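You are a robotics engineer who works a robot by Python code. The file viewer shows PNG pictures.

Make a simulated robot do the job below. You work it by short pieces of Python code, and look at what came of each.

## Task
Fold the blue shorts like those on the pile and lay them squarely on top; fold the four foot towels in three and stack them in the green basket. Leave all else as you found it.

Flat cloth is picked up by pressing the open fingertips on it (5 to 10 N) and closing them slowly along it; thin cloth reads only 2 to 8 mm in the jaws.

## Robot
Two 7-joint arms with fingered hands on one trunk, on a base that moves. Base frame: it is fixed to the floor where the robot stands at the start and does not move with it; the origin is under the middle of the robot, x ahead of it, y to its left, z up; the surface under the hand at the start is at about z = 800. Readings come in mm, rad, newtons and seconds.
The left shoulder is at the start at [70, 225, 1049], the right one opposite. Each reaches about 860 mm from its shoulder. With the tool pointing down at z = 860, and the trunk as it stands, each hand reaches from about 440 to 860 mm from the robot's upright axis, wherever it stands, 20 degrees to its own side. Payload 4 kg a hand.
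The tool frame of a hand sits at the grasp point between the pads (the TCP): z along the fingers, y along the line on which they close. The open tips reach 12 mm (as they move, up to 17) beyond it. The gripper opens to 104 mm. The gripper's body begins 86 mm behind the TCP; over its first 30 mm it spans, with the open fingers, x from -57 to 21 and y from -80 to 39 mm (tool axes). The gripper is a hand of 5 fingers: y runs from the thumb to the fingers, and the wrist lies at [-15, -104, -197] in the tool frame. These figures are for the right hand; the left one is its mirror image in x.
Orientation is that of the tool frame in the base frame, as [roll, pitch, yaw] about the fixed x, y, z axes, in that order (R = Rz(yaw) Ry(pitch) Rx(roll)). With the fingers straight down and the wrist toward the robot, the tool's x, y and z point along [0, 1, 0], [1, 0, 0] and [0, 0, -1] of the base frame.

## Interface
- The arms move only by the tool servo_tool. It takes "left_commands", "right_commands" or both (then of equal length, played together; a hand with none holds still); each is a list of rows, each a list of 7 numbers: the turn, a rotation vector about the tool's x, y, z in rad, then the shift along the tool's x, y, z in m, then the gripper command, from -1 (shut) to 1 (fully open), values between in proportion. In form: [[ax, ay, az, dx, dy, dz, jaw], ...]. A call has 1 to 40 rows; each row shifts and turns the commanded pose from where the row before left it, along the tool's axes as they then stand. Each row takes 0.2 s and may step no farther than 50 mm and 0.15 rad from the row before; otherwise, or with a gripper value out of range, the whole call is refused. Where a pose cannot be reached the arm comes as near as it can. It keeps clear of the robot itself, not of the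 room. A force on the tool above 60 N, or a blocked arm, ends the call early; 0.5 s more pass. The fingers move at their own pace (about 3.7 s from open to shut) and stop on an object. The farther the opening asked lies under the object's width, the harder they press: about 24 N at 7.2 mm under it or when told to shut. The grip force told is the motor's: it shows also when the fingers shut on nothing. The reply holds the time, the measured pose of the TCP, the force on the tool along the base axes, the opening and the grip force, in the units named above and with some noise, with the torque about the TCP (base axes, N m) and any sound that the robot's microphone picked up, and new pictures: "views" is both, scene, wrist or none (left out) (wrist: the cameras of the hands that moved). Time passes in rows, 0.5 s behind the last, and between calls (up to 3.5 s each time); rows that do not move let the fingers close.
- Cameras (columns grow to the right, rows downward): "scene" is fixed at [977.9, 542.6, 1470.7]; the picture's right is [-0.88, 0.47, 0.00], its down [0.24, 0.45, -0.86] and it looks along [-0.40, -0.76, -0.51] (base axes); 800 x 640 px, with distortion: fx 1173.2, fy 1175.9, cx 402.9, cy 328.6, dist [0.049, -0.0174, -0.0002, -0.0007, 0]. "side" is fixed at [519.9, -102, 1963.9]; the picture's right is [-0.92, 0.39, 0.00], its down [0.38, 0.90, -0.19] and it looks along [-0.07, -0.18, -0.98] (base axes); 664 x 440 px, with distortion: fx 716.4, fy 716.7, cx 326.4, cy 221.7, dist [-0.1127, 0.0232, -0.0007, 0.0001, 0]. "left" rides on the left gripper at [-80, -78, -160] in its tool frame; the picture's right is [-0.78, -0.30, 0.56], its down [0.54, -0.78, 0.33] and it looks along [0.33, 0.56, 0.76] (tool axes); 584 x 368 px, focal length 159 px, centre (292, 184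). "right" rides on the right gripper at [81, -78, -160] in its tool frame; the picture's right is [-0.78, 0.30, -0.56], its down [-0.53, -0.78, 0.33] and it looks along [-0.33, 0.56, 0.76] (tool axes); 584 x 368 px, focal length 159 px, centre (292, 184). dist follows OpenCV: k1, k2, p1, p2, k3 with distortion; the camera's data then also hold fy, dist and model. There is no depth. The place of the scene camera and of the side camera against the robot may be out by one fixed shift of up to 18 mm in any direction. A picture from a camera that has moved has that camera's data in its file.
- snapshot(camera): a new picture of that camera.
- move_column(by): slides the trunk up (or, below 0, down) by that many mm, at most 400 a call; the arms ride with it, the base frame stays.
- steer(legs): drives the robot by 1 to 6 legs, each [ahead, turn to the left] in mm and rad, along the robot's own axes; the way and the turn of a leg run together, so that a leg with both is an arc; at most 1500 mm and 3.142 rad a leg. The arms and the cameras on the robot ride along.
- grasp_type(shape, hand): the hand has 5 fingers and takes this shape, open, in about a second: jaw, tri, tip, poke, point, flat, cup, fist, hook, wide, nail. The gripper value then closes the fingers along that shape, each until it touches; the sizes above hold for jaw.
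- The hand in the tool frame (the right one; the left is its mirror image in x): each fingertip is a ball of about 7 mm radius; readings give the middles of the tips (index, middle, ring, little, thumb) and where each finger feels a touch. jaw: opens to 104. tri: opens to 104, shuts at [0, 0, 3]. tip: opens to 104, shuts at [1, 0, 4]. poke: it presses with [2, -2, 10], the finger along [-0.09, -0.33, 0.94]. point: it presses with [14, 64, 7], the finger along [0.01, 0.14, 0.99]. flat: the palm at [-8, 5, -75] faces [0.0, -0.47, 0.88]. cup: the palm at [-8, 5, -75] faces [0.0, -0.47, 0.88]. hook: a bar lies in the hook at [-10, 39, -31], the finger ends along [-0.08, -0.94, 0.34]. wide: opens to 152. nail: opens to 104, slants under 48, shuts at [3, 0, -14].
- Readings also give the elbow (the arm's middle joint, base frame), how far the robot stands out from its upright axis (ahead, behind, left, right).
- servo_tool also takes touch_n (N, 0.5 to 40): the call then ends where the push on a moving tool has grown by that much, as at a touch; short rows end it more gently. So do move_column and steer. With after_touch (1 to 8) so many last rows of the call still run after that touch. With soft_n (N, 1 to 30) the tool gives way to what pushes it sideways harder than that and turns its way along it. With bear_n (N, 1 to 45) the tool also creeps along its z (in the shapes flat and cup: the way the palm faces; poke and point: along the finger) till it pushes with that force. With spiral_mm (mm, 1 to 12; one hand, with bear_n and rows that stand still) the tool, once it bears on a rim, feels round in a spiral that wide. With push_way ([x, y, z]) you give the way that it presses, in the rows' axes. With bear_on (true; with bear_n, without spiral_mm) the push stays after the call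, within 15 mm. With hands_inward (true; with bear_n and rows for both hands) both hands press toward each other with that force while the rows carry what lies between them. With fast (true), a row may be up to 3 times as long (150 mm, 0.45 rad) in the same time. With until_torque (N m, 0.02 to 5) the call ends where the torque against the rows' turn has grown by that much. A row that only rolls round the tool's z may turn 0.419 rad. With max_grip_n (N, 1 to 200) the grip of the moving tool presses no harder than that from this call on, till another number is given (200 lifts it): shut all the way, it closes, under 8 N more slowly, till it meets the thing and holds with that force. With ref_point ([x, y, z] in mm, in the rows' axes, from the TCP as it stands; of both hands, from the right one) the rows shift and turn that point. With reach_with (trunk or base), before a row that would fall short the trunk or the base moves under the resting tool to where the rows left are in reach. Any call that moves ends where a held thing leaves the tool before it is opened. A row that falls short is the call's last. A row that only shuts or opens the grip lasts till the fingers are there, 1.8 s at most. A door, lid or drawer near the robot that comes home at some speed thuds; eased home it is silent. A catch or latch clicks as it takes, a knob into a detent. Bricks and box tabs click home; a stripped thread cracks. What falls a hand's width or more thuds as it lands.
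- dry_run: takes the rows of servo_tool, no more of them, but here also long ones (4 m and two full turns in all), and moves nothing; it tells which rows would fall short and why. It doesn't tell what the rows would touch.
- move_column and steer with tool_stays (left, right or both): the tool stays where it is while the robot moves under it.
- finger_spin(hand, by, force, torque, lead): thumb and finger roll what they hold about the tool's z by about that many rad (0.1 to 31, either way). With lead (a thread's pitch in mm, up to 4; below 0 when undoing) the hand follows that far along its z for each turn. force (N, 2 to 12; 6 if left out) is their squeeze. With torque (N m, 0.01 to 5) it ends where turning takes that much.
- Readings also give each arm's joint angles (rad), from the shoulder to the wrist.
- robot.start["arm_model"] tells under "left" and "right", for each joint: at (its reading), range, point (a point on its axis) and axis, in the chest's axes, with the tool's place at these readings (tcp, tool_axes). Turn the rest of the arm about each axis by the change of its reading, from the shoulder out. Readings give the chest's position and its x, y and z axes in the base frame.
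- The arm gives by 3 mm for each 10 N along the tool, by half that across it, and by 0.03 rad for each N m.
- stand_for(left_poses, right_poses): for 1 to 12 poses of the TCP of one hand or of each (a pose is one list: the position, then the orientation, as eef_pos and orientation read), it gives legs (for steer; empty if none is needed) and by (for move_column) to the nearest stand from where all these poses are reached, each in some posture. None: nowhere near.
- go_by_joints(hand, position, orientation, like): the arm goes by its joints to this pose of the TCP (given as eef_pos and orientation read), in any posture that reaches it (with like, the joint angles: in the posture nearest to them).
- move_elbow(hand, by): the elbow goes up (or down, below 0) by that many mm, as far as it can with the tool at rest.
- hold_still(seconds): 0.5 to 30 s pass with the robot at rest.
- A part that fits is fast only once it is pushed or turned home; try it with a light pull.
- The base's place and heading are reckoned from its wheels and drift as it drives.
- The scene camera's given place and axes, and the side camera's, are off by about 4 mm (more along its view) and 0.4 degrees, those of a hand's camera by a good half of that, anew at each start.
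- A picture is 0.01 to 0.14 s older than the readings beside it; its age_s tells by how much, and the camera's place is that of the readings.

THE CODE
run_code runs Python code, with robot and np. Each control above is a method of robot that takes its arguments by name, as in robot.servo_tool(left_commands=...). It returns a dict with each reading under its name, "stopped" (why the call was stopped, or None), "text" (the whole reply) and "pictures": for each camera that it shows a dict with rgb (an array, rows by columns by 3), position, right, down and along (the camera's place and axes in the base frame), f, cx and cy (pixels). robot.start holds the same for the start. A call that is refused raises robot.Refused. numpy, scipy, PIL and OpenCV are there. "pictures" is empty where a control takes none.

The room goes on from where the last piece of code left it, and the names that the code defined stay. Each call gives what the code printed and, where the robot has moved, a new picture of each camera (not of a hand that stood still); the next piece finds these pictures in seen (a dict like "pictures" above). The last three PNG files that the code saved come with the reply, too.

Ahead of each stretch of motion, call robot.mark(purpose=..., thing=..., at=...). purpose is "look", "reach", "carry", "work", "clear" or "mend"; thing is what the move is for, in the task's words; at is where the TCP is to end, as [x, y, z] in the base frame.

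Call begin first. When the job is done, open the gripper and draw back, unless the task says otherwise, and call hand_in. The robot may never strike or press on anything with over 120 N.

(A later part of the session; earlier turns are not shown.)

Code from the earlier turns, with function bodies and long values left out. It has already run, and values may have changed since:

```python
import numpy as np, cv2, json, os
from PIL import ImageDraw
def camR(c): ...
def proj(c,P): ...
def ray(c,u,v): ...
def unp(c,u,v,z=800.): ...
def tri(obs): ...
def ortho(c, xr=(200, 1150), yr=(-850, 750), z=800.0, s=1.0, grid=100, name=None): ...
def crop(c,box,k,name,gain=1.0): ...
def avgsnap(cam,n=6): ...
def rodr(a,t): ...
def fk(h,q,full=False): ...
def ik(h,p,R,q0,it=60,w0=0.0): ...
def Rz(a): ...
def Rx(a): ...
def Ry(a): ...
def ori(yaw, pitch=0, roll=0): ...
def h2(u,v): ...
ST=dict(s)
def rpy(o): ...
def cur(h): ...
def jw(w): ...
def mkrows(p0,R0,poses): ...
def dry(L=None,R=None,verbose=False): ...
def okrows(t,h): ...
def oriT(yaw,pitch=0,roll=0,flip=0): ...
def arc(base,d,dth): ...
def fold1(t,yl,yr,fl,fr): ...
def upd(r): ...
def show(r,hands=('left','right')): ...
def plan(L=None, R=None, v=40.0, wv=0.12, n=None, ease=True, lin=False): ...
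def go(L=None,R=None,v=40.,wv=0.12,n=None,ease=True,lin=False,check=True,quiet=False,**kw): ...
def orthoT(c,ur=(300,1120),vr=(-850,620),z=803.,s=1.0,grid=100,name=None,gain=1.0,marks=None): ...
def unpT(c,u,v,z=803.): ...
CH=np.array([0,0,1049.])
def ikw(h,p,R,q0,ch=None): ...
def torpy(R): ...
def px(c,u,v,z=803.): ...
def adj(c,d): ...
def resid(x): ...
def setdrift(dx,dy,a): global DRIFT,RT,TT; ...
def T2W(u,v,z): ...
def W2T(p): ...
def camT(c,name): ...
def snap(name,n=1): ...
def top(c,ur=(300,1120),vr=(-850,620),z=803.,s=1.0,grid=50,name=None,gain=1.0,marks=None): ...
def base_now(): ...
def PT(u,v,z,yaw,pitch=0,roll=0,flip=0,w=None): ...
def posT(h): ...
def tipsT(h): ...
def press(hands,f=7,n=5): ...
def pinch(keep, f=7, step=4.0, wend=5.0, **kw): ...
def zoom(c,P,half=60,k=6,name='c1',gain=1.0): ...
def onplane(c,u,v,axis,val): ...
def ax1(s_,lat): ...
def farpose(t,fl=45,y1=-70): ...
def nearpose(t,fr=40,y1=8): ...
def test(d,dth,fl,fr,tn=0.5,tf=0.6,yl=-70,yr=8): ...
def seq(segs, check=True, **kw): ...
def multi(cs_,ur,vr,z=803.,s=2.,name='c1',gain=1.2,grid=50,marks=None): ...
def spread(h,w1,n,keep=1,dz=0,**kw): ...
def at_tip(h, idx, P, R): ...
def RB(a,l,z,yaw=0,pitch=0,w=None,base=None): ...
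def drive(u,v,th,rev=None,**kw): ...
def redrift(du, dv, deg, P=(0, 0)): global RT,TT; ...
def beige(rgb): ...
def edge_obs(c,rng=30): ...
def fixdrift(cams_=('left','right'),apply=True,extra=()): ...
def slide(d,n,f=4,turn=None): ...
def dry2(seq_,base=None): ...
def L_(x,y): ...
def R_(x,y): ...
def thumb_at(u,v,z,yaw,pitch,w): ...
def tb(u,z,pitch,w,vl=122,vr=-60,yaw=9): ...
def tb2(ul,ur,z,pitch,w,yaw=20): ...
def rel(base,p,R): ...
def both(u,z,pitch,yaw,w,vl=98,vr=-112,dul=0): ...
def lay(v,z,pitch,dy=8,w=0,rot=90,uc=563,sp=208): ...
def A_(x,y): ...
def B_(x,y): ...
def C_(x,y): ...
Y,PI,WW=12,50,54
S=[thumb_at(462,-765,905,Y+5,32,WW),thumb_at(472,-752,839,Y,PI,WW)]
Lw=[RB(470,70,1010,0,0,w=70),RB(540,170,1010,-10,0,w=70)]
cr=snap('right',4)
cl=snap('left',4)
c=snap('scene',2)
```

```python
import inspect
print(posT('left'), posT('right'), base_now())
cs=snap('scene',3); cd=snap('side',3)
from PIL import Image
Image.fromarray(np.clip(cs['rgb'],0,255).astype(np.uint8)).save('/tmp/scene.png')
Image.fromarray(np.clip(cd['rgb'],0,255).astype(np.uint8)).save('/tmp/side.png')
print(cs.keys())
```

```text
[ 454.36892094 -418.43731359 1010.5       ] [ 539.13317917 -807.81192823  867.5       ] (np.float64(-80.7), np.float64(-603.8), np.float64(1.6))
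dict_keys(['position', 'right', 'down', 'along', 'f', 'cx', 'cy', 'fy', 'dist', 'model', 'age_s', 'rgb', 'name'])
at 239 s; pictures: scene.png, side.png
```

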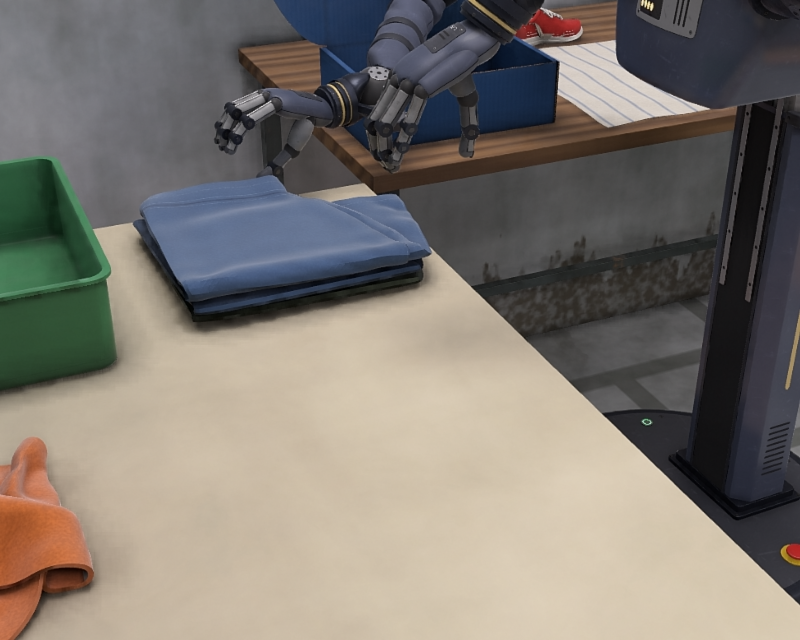

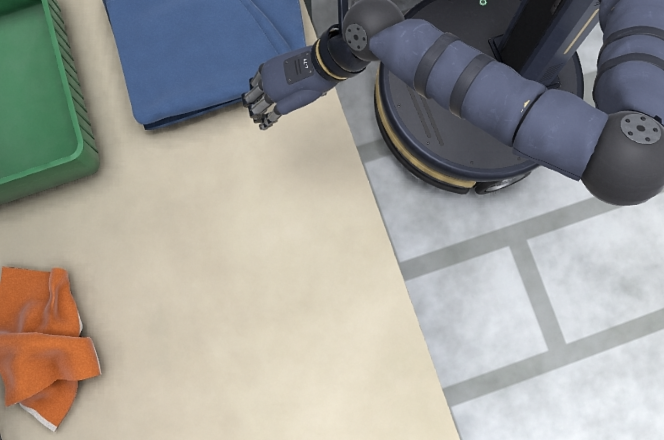

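```python
crop(cd,(0,250,140,440),5,'o1',1.1)
crop(cs,(0,420,140,640),4,'o2',1.1)
print(ST.keys())
```

```text
dict_keys(['stopped', 'text', 'time_s', 'left_eef_pos', 'left_orientation', 'left_wrist_force', 'left_ft_torque', 'left_grip_width', 'left_grasp_force', 'left_shape', 'left_fingertips', 'left_joint angles', 'left_elbow', 'right_eef_pos', 'right_orientation', 'right_wrist_force', 'right_ft_torque', 'right_grip_width', 'right_grasp_force', 'right_shape', 'right_fingertips', 'right_joint angles', 'right_elbow', 'trunk travel left (down, up)', 'robot x, y, heading', 'stands out', 'chest position', 'chest axes', 'pictures', 'arm_model', "left joints allow a turn about the tool's z of", "right joints allow a turn about the tool's z of", 'left_mean force', 'right_mean force', 'stopped in row 11 (left hand)', 'cut short', 'right_touch'])
at 239 s; pictures: o1.png, o2.png
```

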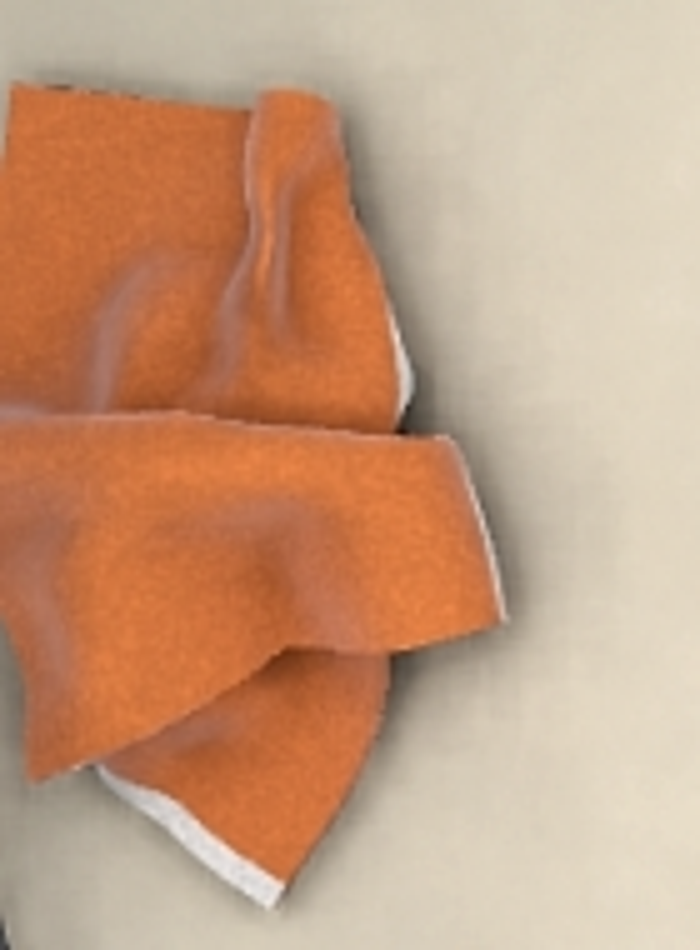

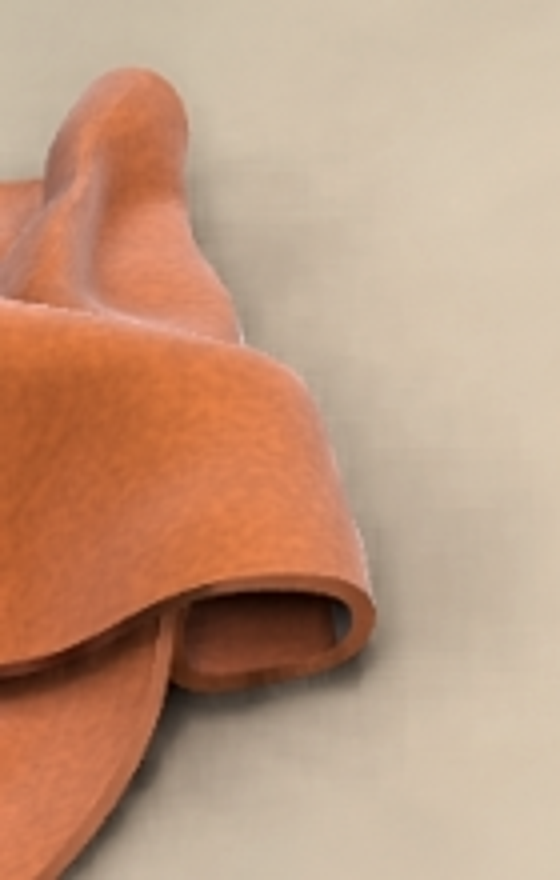

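```python
import os,glob
fs=sorted(glob.glob('/tmp/*.png'),key=os.path.getmtime)
print([os.path.basename(f) for f in fs])
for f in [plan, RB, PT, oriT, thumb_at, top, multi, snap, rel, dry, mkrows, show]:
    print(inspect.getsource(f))
cl=snap('left',3); cr=snap('right',3)
crop(cl,(0,0,584,368),2,'l1',1.1); crop(cr,(0,0,584,368),2,'r1',1.1)
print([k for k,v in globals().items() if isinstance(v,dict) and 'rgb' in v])
```

```text
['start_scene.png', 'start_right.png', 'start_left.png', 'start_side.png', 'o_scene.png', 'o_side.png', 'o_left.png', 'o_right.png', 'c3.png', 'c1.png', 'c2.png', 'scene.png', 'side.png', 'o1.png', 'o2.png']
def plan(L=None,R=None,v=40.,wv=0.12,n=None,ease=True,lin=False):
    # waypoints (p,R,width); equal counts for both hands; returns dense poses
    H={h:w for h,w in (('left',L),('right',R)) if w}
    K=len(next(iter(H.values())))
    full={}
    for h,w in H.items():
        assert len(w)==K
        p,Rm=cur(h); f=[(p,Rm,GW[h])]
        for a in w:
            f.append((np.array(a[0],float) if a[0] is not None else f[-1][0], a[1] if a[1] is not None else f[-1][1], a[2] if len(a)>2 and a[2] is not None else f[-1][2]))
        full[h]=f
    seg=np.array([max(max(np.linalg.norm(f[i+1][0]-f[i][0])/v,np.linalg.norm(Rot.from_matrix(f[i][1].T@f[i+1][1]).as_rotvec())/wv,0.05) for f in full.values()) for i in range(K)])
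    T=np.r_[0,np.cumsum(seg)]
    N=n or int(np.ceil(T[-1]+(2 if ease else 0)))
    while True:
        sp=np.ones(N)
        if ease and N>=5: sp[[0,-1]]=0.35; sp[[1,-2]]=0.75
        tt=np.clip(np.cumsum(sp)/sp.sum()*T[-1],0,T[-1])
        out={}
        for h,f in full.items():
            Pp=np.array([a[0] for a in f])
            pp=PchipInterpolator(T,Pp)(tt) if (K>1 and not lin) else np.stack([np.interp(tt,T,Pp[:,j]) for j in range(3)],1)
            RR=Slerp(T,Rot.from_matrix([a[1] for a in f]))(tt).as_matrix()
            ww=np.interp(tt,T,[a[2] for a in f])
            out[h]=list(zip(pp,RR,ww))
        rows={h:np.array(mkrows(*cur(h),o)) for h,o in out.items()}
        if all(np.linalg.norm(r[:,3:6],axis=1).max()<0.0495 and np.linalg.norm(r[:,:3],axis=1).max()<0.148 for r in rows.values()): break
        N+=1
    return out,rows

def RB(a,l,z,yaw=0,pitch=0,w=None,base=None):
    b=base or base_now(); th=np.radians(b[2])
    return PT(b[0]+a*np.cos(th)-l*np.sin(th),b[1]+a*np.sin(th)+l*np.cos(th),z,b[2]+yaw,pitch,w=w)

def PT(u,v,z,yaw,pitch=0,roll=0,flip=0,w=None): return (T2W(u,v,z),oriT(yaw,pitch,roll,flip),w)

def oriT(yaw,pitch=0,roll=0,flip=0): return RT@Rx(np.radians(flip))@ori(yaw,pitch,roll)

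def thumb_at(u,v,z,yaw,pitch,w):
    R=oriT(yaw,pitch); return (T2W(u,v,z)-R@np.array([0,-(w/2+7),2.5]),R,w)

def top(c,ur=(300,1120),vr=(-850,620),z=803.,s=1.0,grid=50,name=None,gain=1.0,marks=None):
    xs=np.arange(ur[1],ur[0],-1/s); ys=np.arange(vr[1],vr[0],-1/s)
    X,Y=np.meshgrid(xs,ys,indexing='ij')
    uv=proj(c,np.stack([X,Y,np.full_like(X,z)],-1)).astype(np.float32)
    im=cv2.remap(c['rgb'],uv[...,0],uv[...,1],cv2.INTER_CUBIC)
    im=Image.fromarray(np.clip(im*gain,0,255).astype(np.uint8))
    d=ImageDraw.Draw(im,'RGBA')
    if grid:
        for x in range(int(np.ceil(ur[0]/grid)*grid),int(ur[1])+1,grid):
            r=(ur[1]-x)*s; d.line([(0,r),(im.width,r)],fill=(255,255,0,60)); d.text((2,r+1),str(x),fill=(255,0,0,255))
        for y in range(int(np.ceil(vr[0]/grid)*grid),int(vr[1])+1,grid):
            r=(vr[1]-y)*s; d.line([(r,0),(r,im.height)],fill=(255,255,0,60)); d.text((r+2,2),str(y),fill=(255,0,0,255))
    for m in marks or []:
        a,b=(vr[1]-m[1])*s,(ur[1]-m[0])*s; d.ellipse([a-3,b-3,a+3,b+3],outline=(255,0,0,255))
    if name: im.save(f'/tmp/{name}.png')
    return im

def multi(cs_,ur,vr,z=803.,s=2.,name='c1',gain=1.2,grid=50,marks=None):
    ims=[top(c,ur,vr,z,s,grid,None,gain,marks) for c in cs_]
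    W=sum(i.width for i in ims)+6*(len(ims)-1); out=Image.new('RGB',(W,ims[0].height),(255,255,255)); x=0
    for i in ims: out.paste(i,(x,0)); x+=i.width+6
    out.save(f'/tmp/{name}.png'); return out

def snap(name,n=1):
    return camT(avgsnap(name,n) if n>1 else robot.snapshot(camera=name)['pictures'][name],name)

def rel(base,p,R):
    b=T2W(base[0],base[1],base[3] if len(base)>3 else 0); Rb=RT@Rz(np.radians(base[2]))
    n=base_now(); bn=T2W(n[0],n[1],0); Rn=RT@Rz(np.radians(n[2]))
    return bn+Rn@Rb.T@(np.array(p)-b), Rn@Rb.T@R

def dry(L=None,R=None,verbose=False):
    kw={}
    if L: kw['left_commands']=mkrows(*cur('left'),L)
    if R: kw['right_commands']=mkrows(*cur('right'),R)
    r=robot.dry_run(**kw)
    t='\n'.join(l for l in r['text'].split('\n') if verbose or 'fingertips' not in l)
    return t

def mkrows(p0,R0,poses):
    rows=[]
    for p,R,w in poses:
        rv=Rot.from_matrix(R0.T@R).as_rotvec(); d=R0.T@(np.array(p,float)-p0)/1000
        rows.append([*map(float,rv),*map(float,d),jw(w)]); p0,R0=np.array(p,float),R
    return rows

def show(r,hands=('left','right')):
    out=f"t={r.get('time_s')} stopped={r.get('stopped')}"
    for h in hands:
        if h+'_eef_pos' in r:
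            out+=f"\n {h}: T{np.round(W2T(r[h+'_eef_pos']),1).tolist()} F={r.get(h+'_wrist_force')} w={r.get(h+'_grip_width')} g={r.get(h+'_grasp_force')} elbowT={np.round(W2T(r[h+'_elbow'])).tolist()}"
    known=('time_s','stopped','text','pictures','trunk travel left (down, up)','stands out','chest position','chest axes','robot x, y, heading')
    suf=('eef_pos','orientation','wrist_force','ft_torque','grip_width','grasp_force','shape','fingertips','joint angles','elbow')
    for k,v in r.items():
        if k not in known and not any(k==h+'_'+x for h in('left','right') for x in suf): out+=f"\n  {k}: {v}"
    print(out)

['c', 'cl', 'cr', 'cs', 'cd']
at 239 s; pictures: l1.png, r1.png
```

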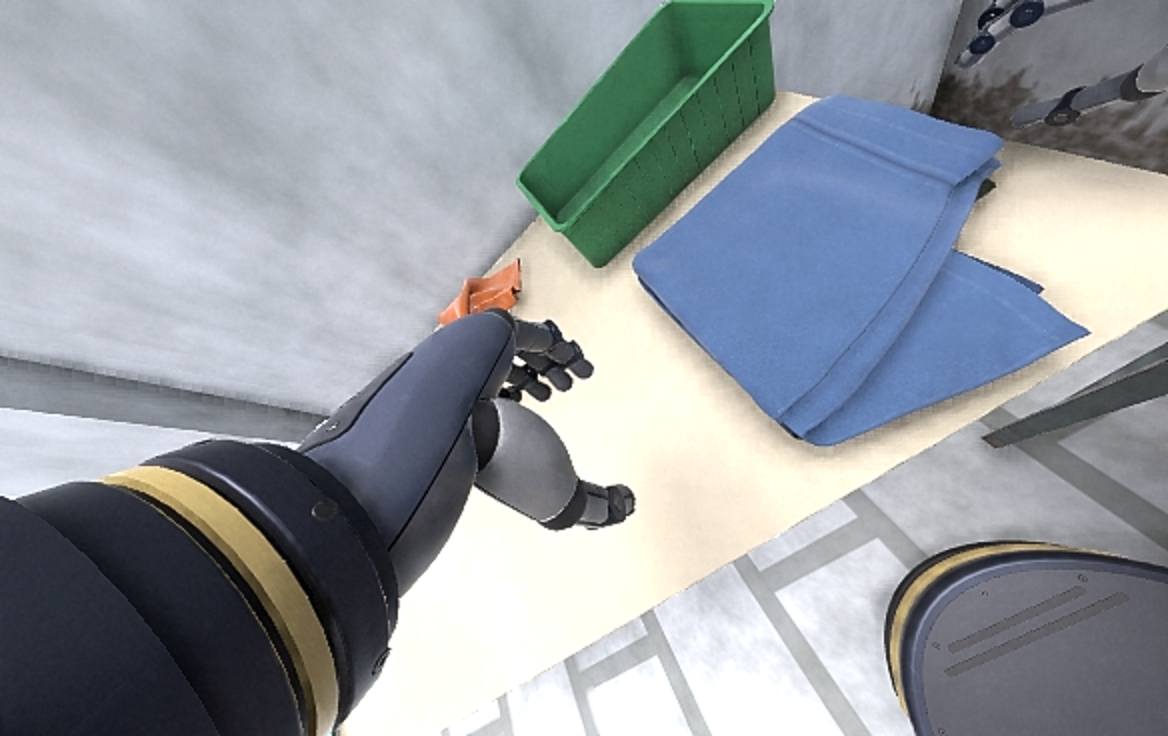

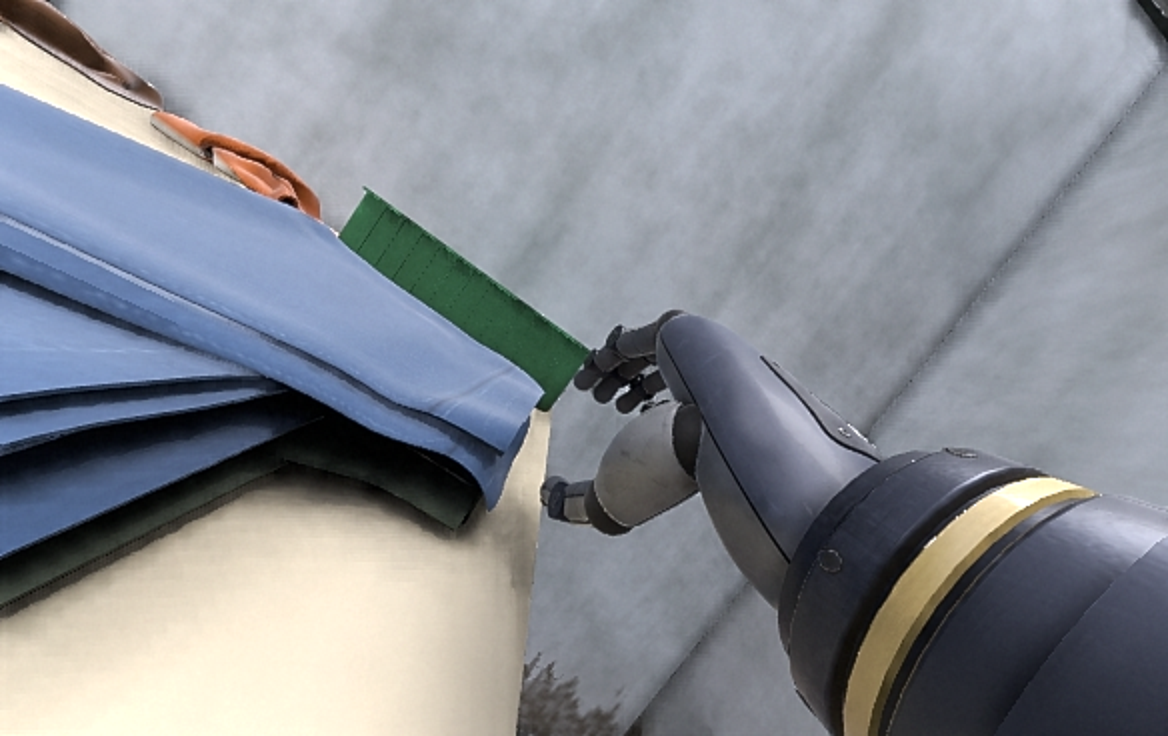

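```python
print(ST['left_joint angles'],ST['right_joint angles'],ST['stands out'],ST['chest position'],ST['trunk travel left (down, up)'])
print(W2T(ST['left_elbow']),W2T(ST['right_elbow']))
crop(cs,(640,380,800,560),5,'c1',1.8); crop(cd,(440,0,620,200),5,'c2',1.8)
```

```text
[2.215, 0.808, -2.166, 2.016, 1.333, -0.941, 1.126] [0.716, 1.009, -1.258, 1.887, -0.785, -0.719, 1.913] [650.0, 270.0, 530.0, 570.0] [-130.7, -605.3, 1145.9] [-641.0, 299.0]
[ 176.1036445  -144.48334679 1281.        ] [  133.62416054 -1091.90114979  1005.        ]
at 239 s; pictures: c1.png, c2.png
```

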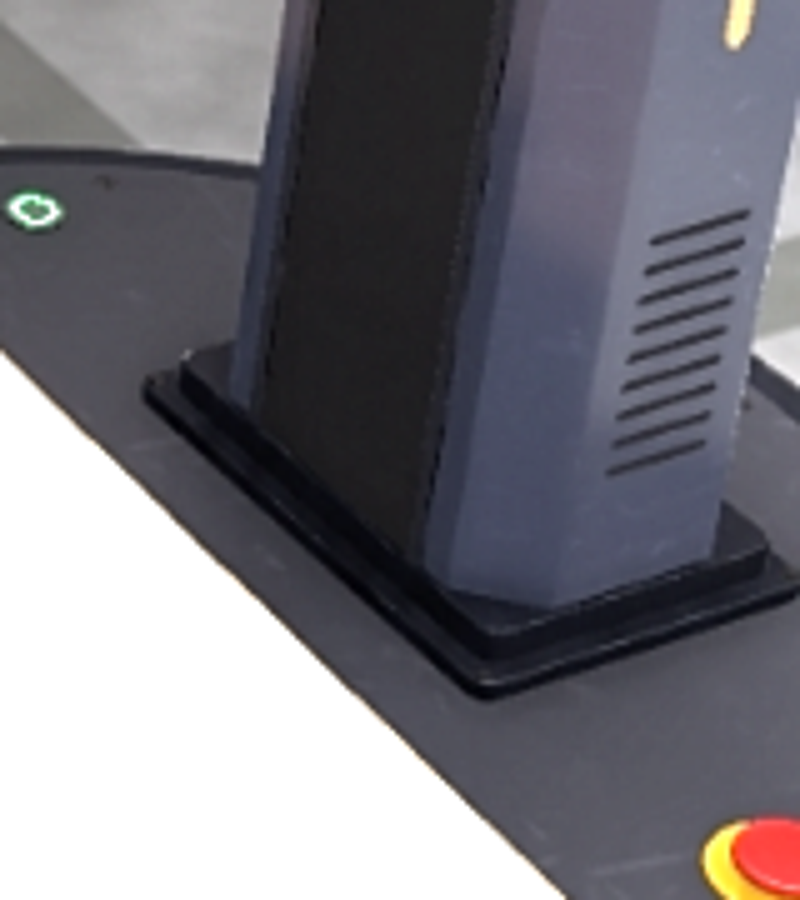

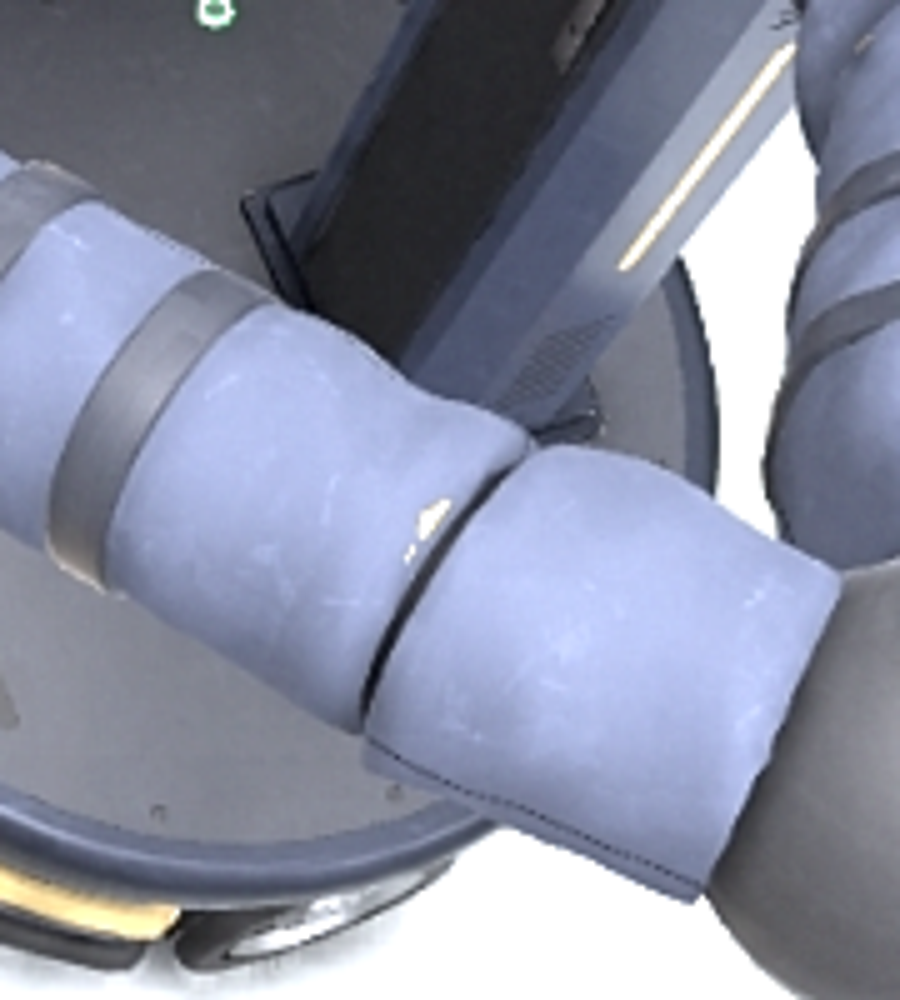

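```python
print(tri([(cs,640+145/5,380+380/5),(cd,440+243/5,200/5)]))
print(tri([(cs,640+35/5,380+210/5),(cd,440+215/5,10/5)]))
print(CH, W2T(ST['chest position']))
for ub in (200,230,260):
    for dz in (0,-50,-90):
        print(ub,dz,dry2([(PT(975,-110,812,0,1.5,w=60),PT(975,-355,812,0,1.5,w=60))],base=(ub,-235,0,dz))[:260])
```

```text
(array([-131.27745742, -699.92242018,  267.05858725]), [array([1.6, 0.1]), array([-1. , -0.2])])
(array([-160.25867293, -808.74580036,  259.42283391]), [array([1.6, 0.1]), array([-1. , -0.2])])
[   0.    0. 1049.] [ -80.74096218 -603.76041786 1145.9       ]
200 0 every row is in reach
200 -50 every row is in reach
200 -90 every row is in reach
230 0 every row is in reach
230 -50 every row is in reach
230 -90 every row is in reach
260 0 every row is in reach
260 -50 every row is in reach
260 -90 every row is in reach
at 239 s; pictures: scene, side
```

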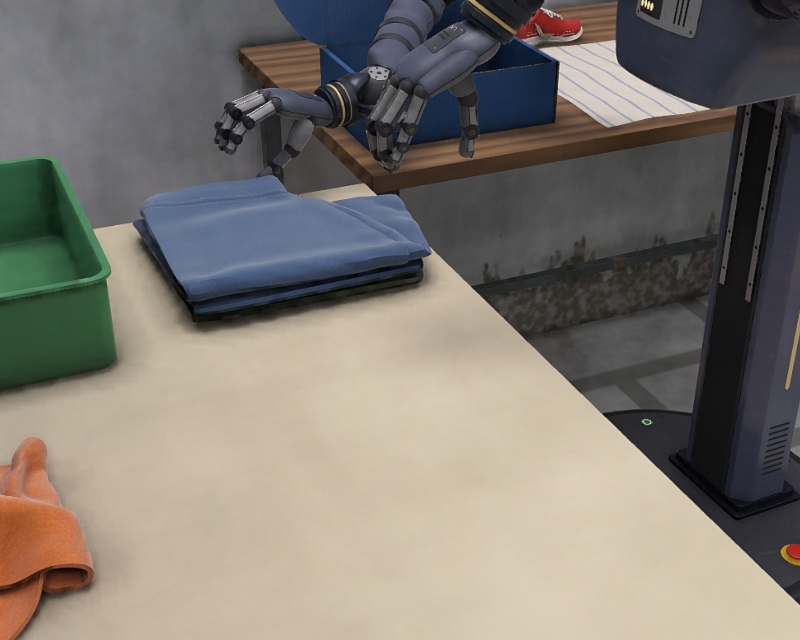

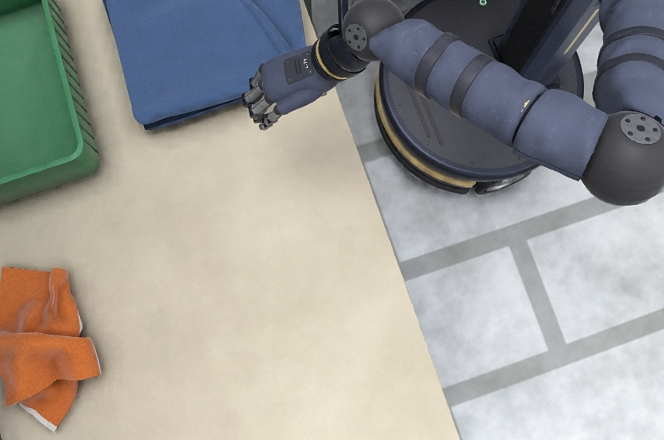

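```python
robot.mark(purpose='clear',thing='blue shorts',at=RB(620,-165,1000)[0].round().tolist())
go(R=[PT(548,-816,925,10,42,w=58),RB(620,-165,1000,0,5,w=70)])
p,R,_=RB(620,165,1000,0,5)
robot.mark(purpose='reach',thing='orange foot towel',at=T2W(850,-70,1000).round().tolist())
r=upd(robot.go_by_joints(hand='left',position=p.tolist(),orientation=torpy(R),like=[1.6,0.4,-1.25,1.4,1.45,-1.25,0.1])); show(r)
print(ST['left_joint angles'],ST['right_joint angles'])
```

```text
rows 9, wall 13s; err {'right': [1.7, 10.9, 0.7]}
t=240.9 stopped=None
 right: T[544.2, -750.5, 1000.7] F=[-0.8, -1.3, -0.6] w=67.2 g=0.1 elbowT=[260.0, -1026.0, 1135.0]
  right joints allow a turn about the tool's z of: [2.618, -2.618]
t=243.6 stopped=None
 left: T[534.9, -420.8, 999.7] F=[-1.9, -0.2, 2.6] w=69.6 g=0.0 elbowT=[239.0, -196.0, 1044.0]
 right: T[544.5, -750.9, 1000.1] F=[-0.6, -1.1, 0.1] w=67.2 g=0.1 elbowT=[259.0, -1026.0, 1134.0]
[1.15, 0.602, -0.864, 1.785, 0.7, -1.604, 0.824] [1.504, 0.735, -1.354, 1.782, 0.927, -1.374, 1.054]
at 244 s; pictures: scene, right, left, side
```

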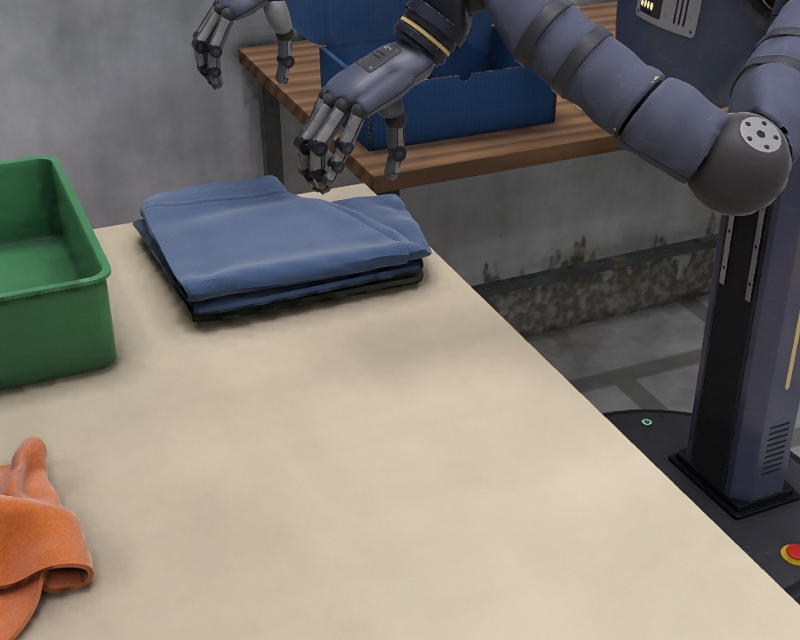

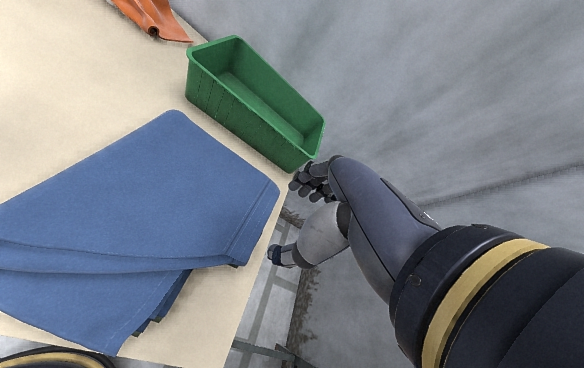

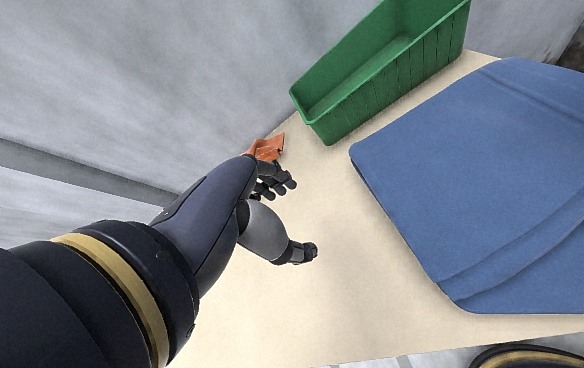

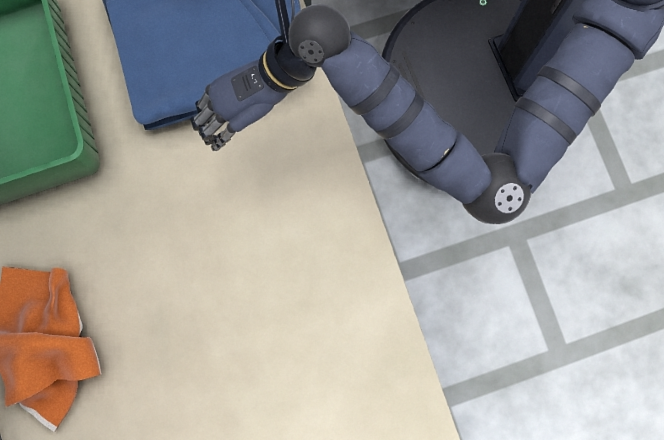

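```python
robot.mark(purpose='reach',thing='orange foot towel',at=T2W(860,-70,1000).round().tolist())
drive(240,-235,0,rev=False)
fixdrift(); print(base_now(),posT('left'),posT('right'))
cl=snap('left',4); cr=snap('right',4); cd=snap('side',3); cs=snap('scene',3)
multi([cl,cr],(820,1080),(-420,-40),z=815,s=2,name='c1',gain=1.1)
```

```text
legs [[0.0, 0.83], [488.34, 0.0], [0.0, -0.86]] base (np.float64(229.5), np.float64(-236.5), np.float64(-0.47)) wall 11s
t=251.1 stopped=None
 left: T[850.5, -76.4, 999.9] F=[-1.7, -1.9, 1.0] w=69.6 g=0.1 elbowT=[564.0, 159.0, 1044.0]
 right: T[848.3, -405.8, 1000.2] F=[0.1, 0.1, 0.1] w=67.2 g=0.0 elbowT=[553.0, -671.0, 1133.0]
drift [-18.74   9.56   0.05] {2: (1, 1.3), 3: (2, -4.0), 4: (1, -11.4), 5: (5, -0.3)}
(np.float64(248.3), np.float64(-245.8), np.float64(-0.52)) [869.39119922 -86.20932402 999.9       ] [ 866.90305151 -415.6350351  1000.2       ]
at 251 s; pictures: scene, right, left, side, c1.png
```

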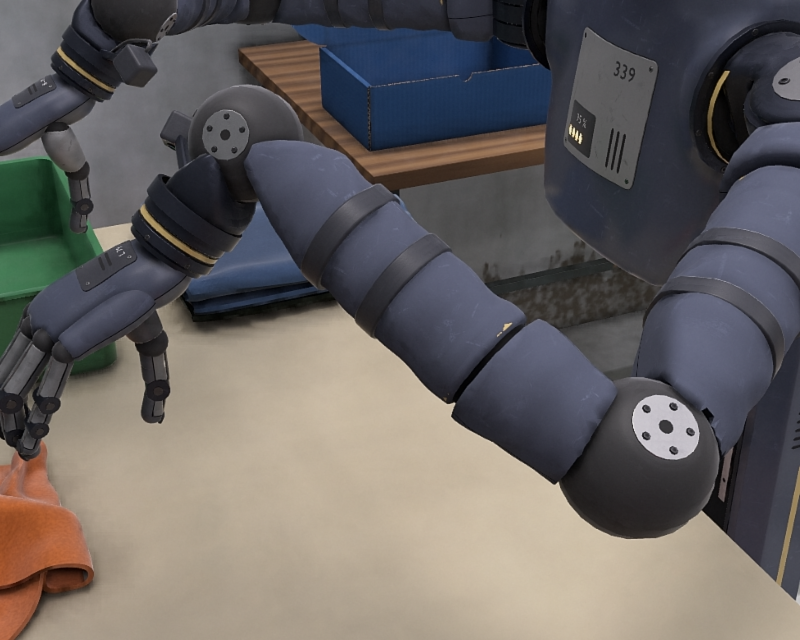

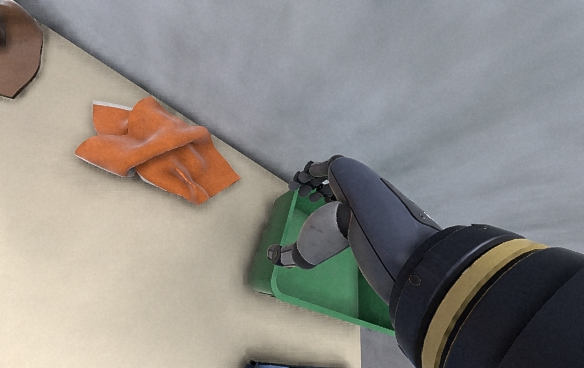

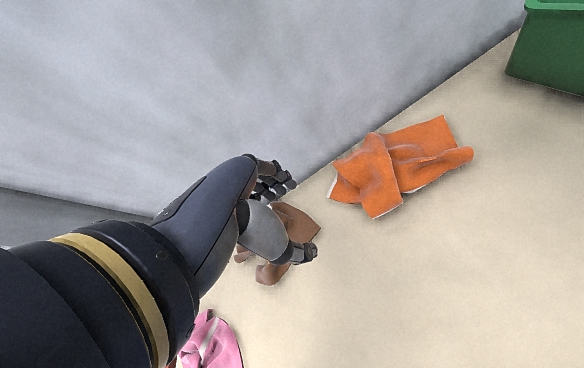

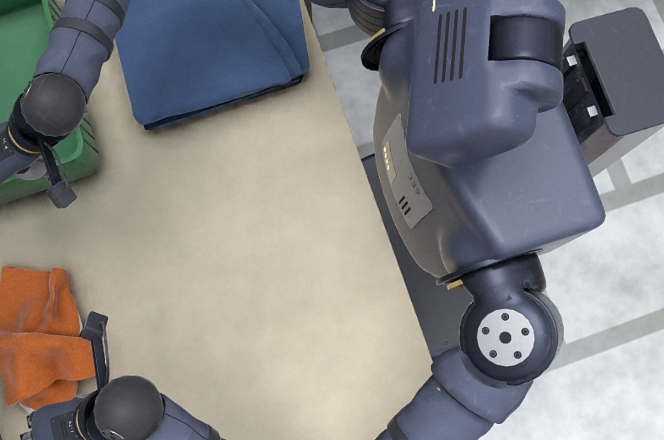

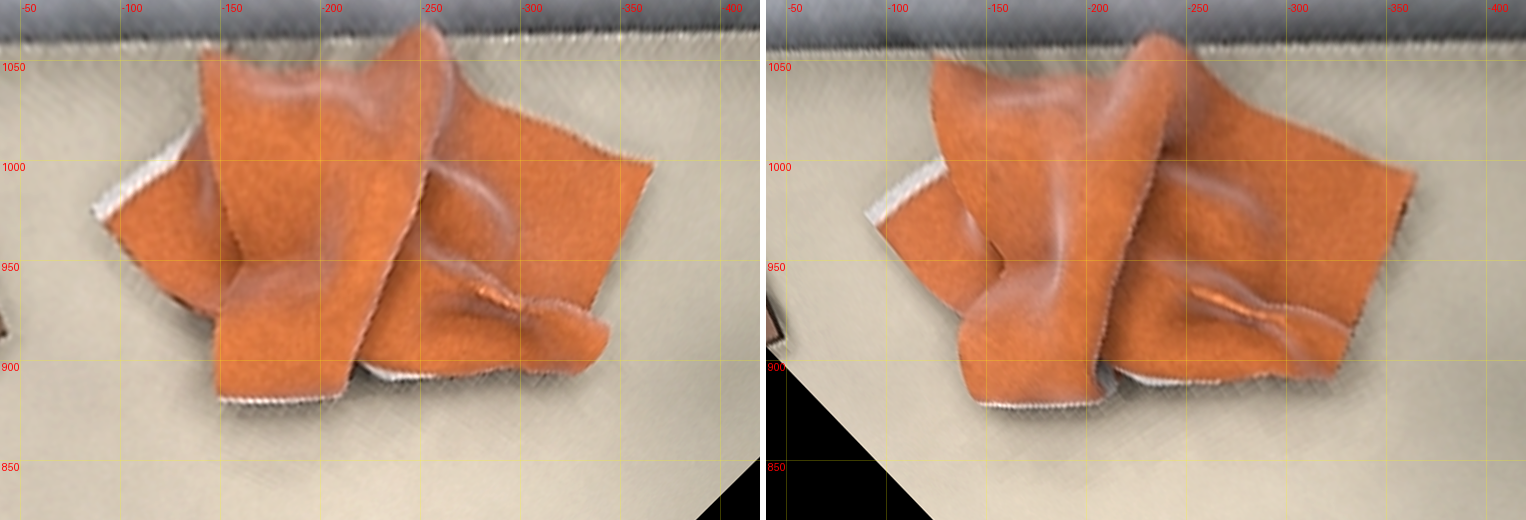

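```python
crop(cl,(315,100,490,235),8,'c1',1.15); crop(cr,(65,85,250,215),8,'c2',1.15)
```

```text
at 251 s; pictures: c1.png, c2.png
```

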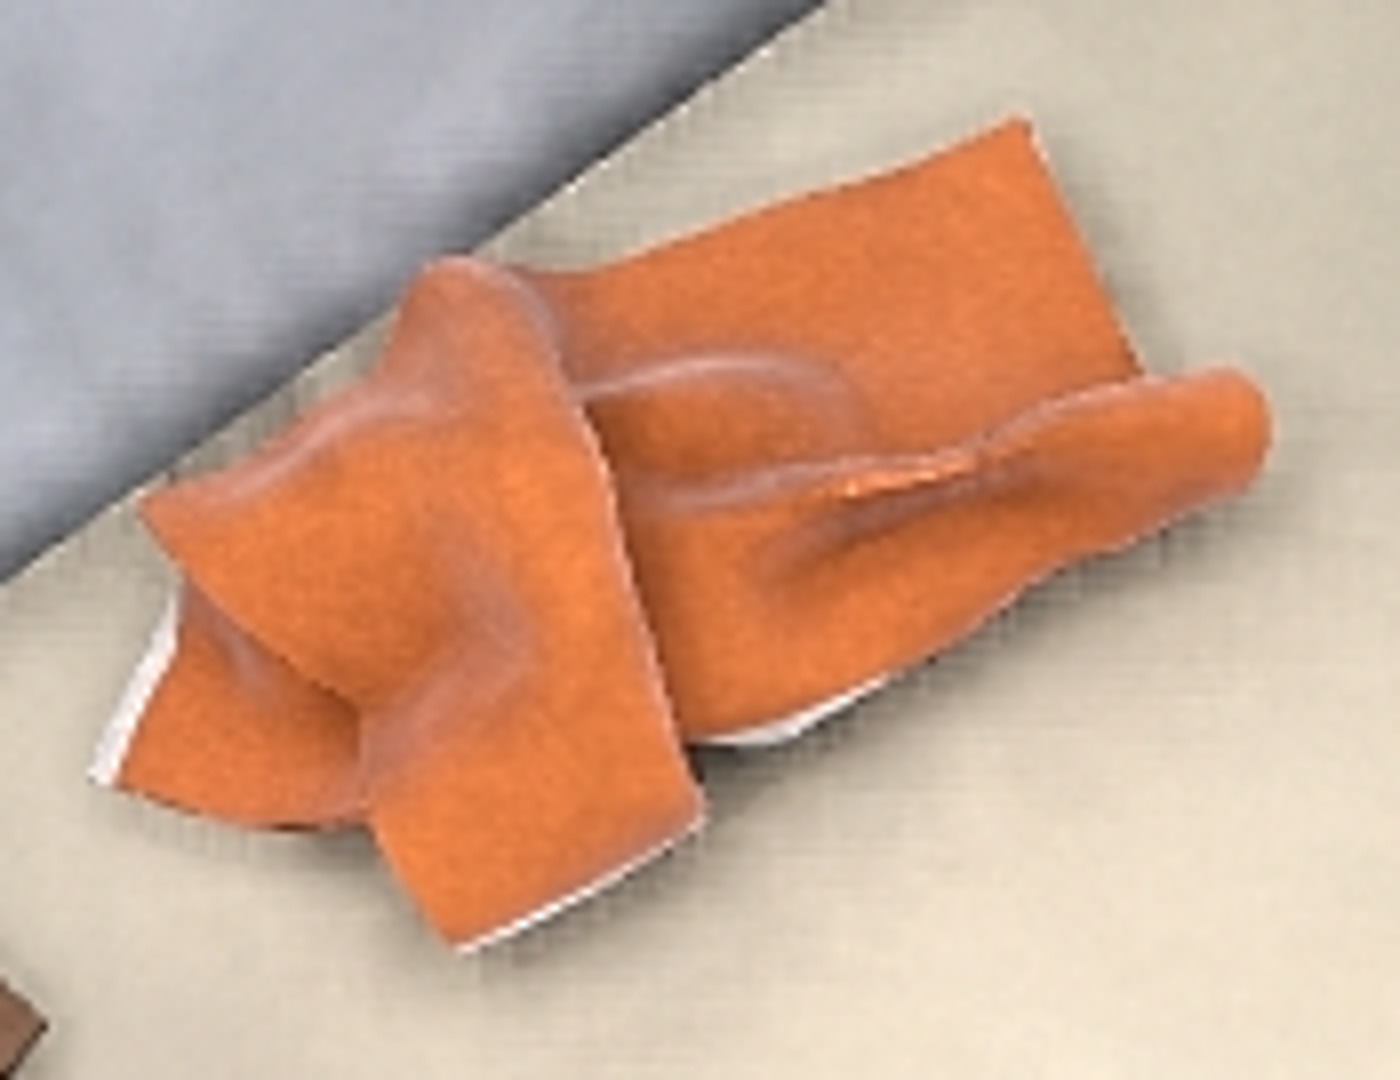

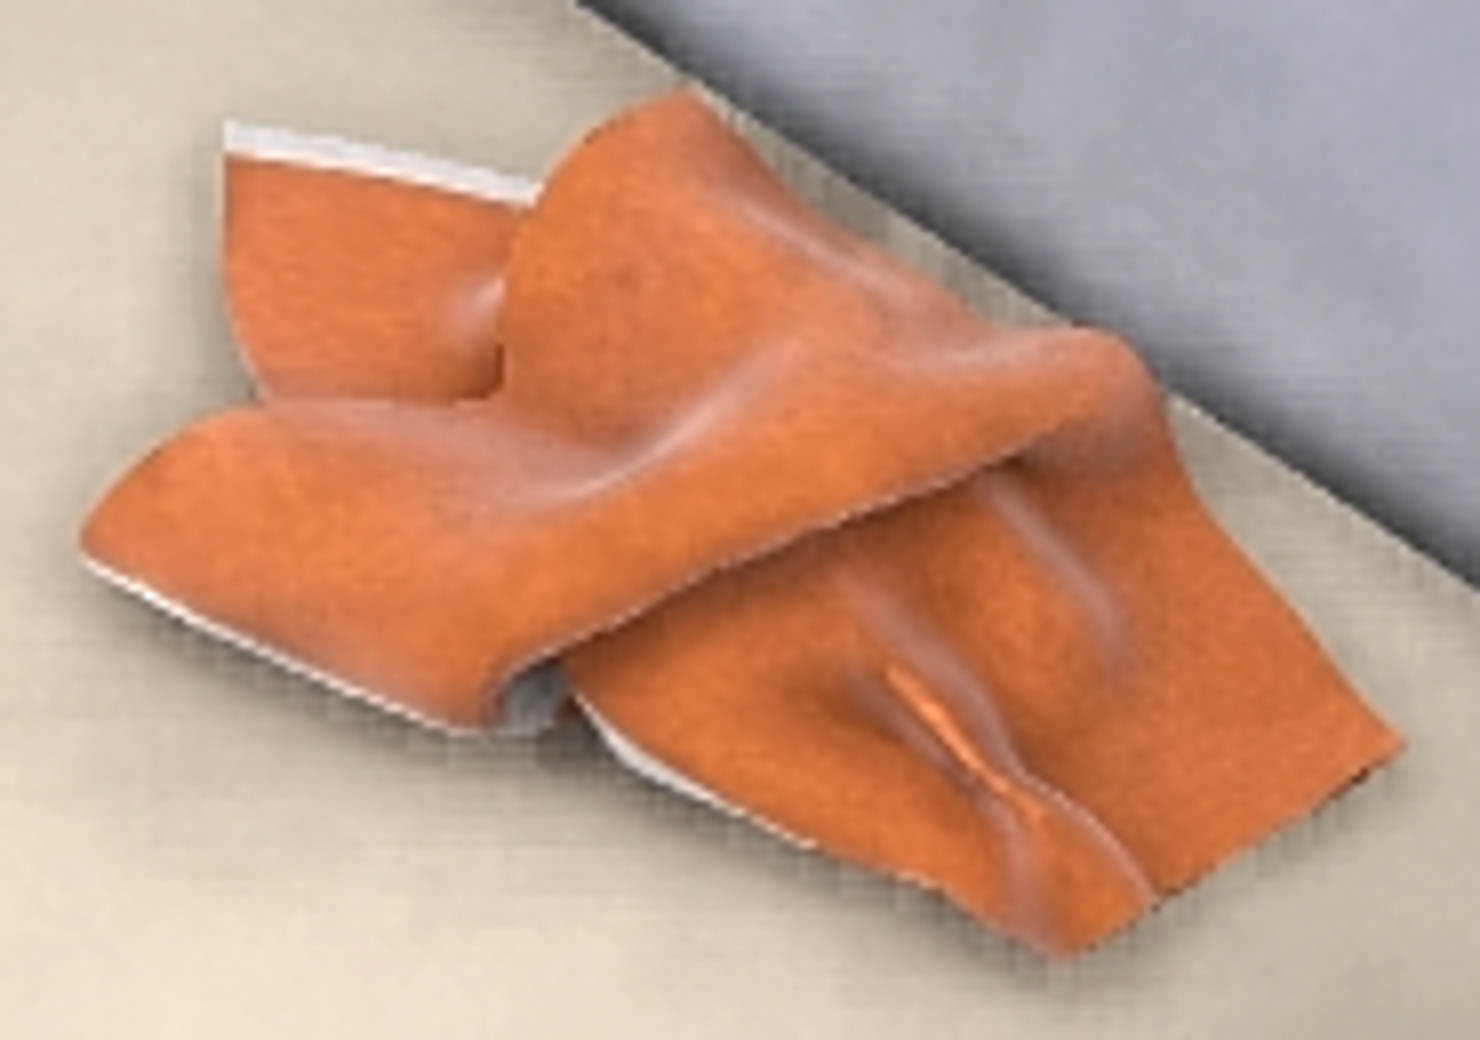

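```python
Lp=lambda x,y:(cl,315+x/8-0.5,100+y/8-0.5); Rp=lambda x,y:(cr,65+x/8-0.5,85+y/8-0.5)
print('C3',tri([Lp(1025,117),Rp(1408,745)]))
print('C1',tri([Lp(138,502),Rp(695,92)]))
print('C2',tri([Lp(88,775),Rp(225,120)]))
print('C3 side',unp(cd,11/5-0.5,250+84/5-0.5,804),'C2 side',unp(cd,277/5-0.5,250+910/5-0.5,806))
def overlay(c,pts,half=40,k=6,name='c1',gain=1.2):
    ims=[]
    for P in pts:
        u,v=proj(c,np.array(P,float)); u0,v0=int(u)-half,int(v)-half
        im=crop(c,(u0,v0,u0+2*half,v0+2*half),k,'tmpx',gain); d=ImageDraw.Draw(im)
        rr=7*c['f']/np.dot(np.array(P)-c['position'],c['along'])*k; x,y=(u-u0+.5)*k,(v-v0+.5)*k
        d.ellipse([x-rr,y-rr,x+rr,y+rr],outline=(255,0,0)); ims.append(im)
    os.remove('/tmp/tmpx.png')
    out=Image.new('RGB',(sum(i.width+4 for i in ims),ims[0].height)); x=0
    for i in ims: out.paste(i,(x,0)); x+=i.width+4
    out.save(f'/tmp/{name}.png')
print(tipsT('left'),tipsT('right'))
overlay(cs,[tipsT('left')[4],tipsT('right')[4]])
```

```text
C3 (array([ 994.178607  , -365.4060805 ,  816.78843346]), [array([0.6, 0.7]), array([ 0.4, -0.6])])
C1 (array([1030.03342295, -143.37251988,  843.9028012 ]), [array([0.2, 0.4]), array([ 0.3, -0.4])])
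C2 (array([977.87547687, -84.77380024, 810.38923941]), [array([0.3, 0.4]), array([ 0.5, -0.6])])
C3 side [ 988.69145457 -377.05798457  804.        ] C2 side [970.12362364 -89.9685701  806.        ]
[[ 912.2  -94.   998.7]
 [ 911.7  -75.3  999.6]
 [ 913.5  -59.  1003. ]
 [ 912.5  -43.7 1016.8]
 [ 827.1  -85.6  992.8]] [[ 908.4 -410.5 1000.3]
 [ 909.4 -427.3  999.2]
 [ 908.4 -444.6 1004.6]
 [ 908.9 -459.6 1017.1]
 [ 824.5 -414.9  993.5]]
at 251 s; pictures: c1.png
```

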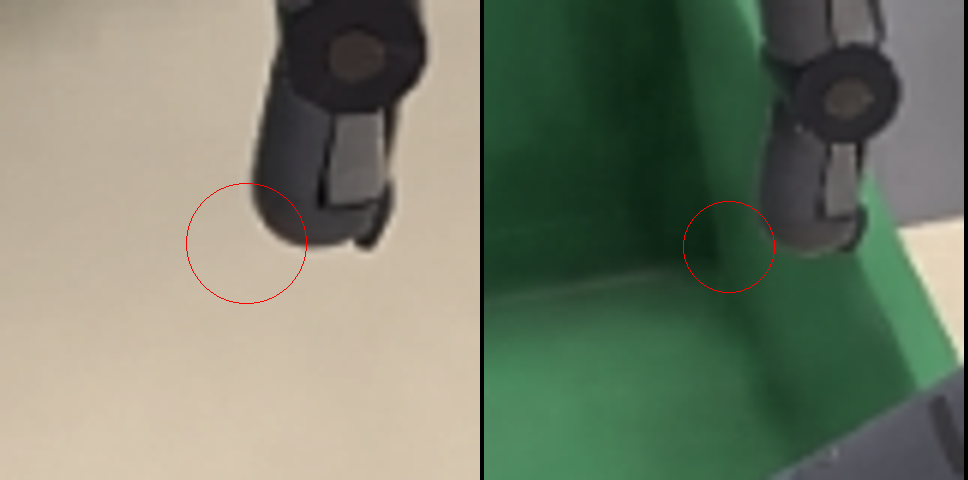

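```python
ds=[]
for h,(dx,dy) in (('left',(65/6,-55/6)),('right',(80/6,-45/6))):
    P=tipsT(h)[4]; u,v=proj(cs,P); Q=unp(cs,u+dx,v+dy,P[2]); print(h,P-Q); ds.append((P-Q)[:2])
d=np.mean(ds,0); print(d)
redrift(d[0]*0.9,d[1]*0.9,0)
cl=snap('left',4); cr=snap('right',4)
print('C3',tri([Lp(1025,117),Rp(1408,745)]))
print('C1',tri([Lp(138,502),Rp(695,92)]))
print('C2',tri([Lp(88,775),Rp(225,120)]))
C3=tri([Lp(1025,117),Rp(1408,745)])[0]
print('C3 side at that z',unp(cd,11/5-0.5,250+84/5-0.5,C3[2]))
multi([cl,cr,cd],(880,1070),(-400,-230),z=808,s=3,name='c1',gain=1.1,grid=25)
```

```text
left [9.41366521 8.19731611 0.        ]
right [13.99954141 11.53040125  0.        ]
[11.70660331  9.86385868]
C3 (array([ 983.64266402, -374.28355331,  816.78843346]), [array([0.6, 0.7]), array([ 0.4, -0.6])])
C1 (array([1019.49747997, -152.2499927 ,  843.9028012 ]), [array([0.2, 0.4]), array([ 0.3, -0.4])])
C2 (array([967.33953389, -93.65127305, 810.38923941]), [array([0.3, 0.4]), array([ 0.5, -0.6])])
C3 side at that z [ 983.58083617 -373.57381257  816.78843346]
at 251 s; pictures: c1.png
```

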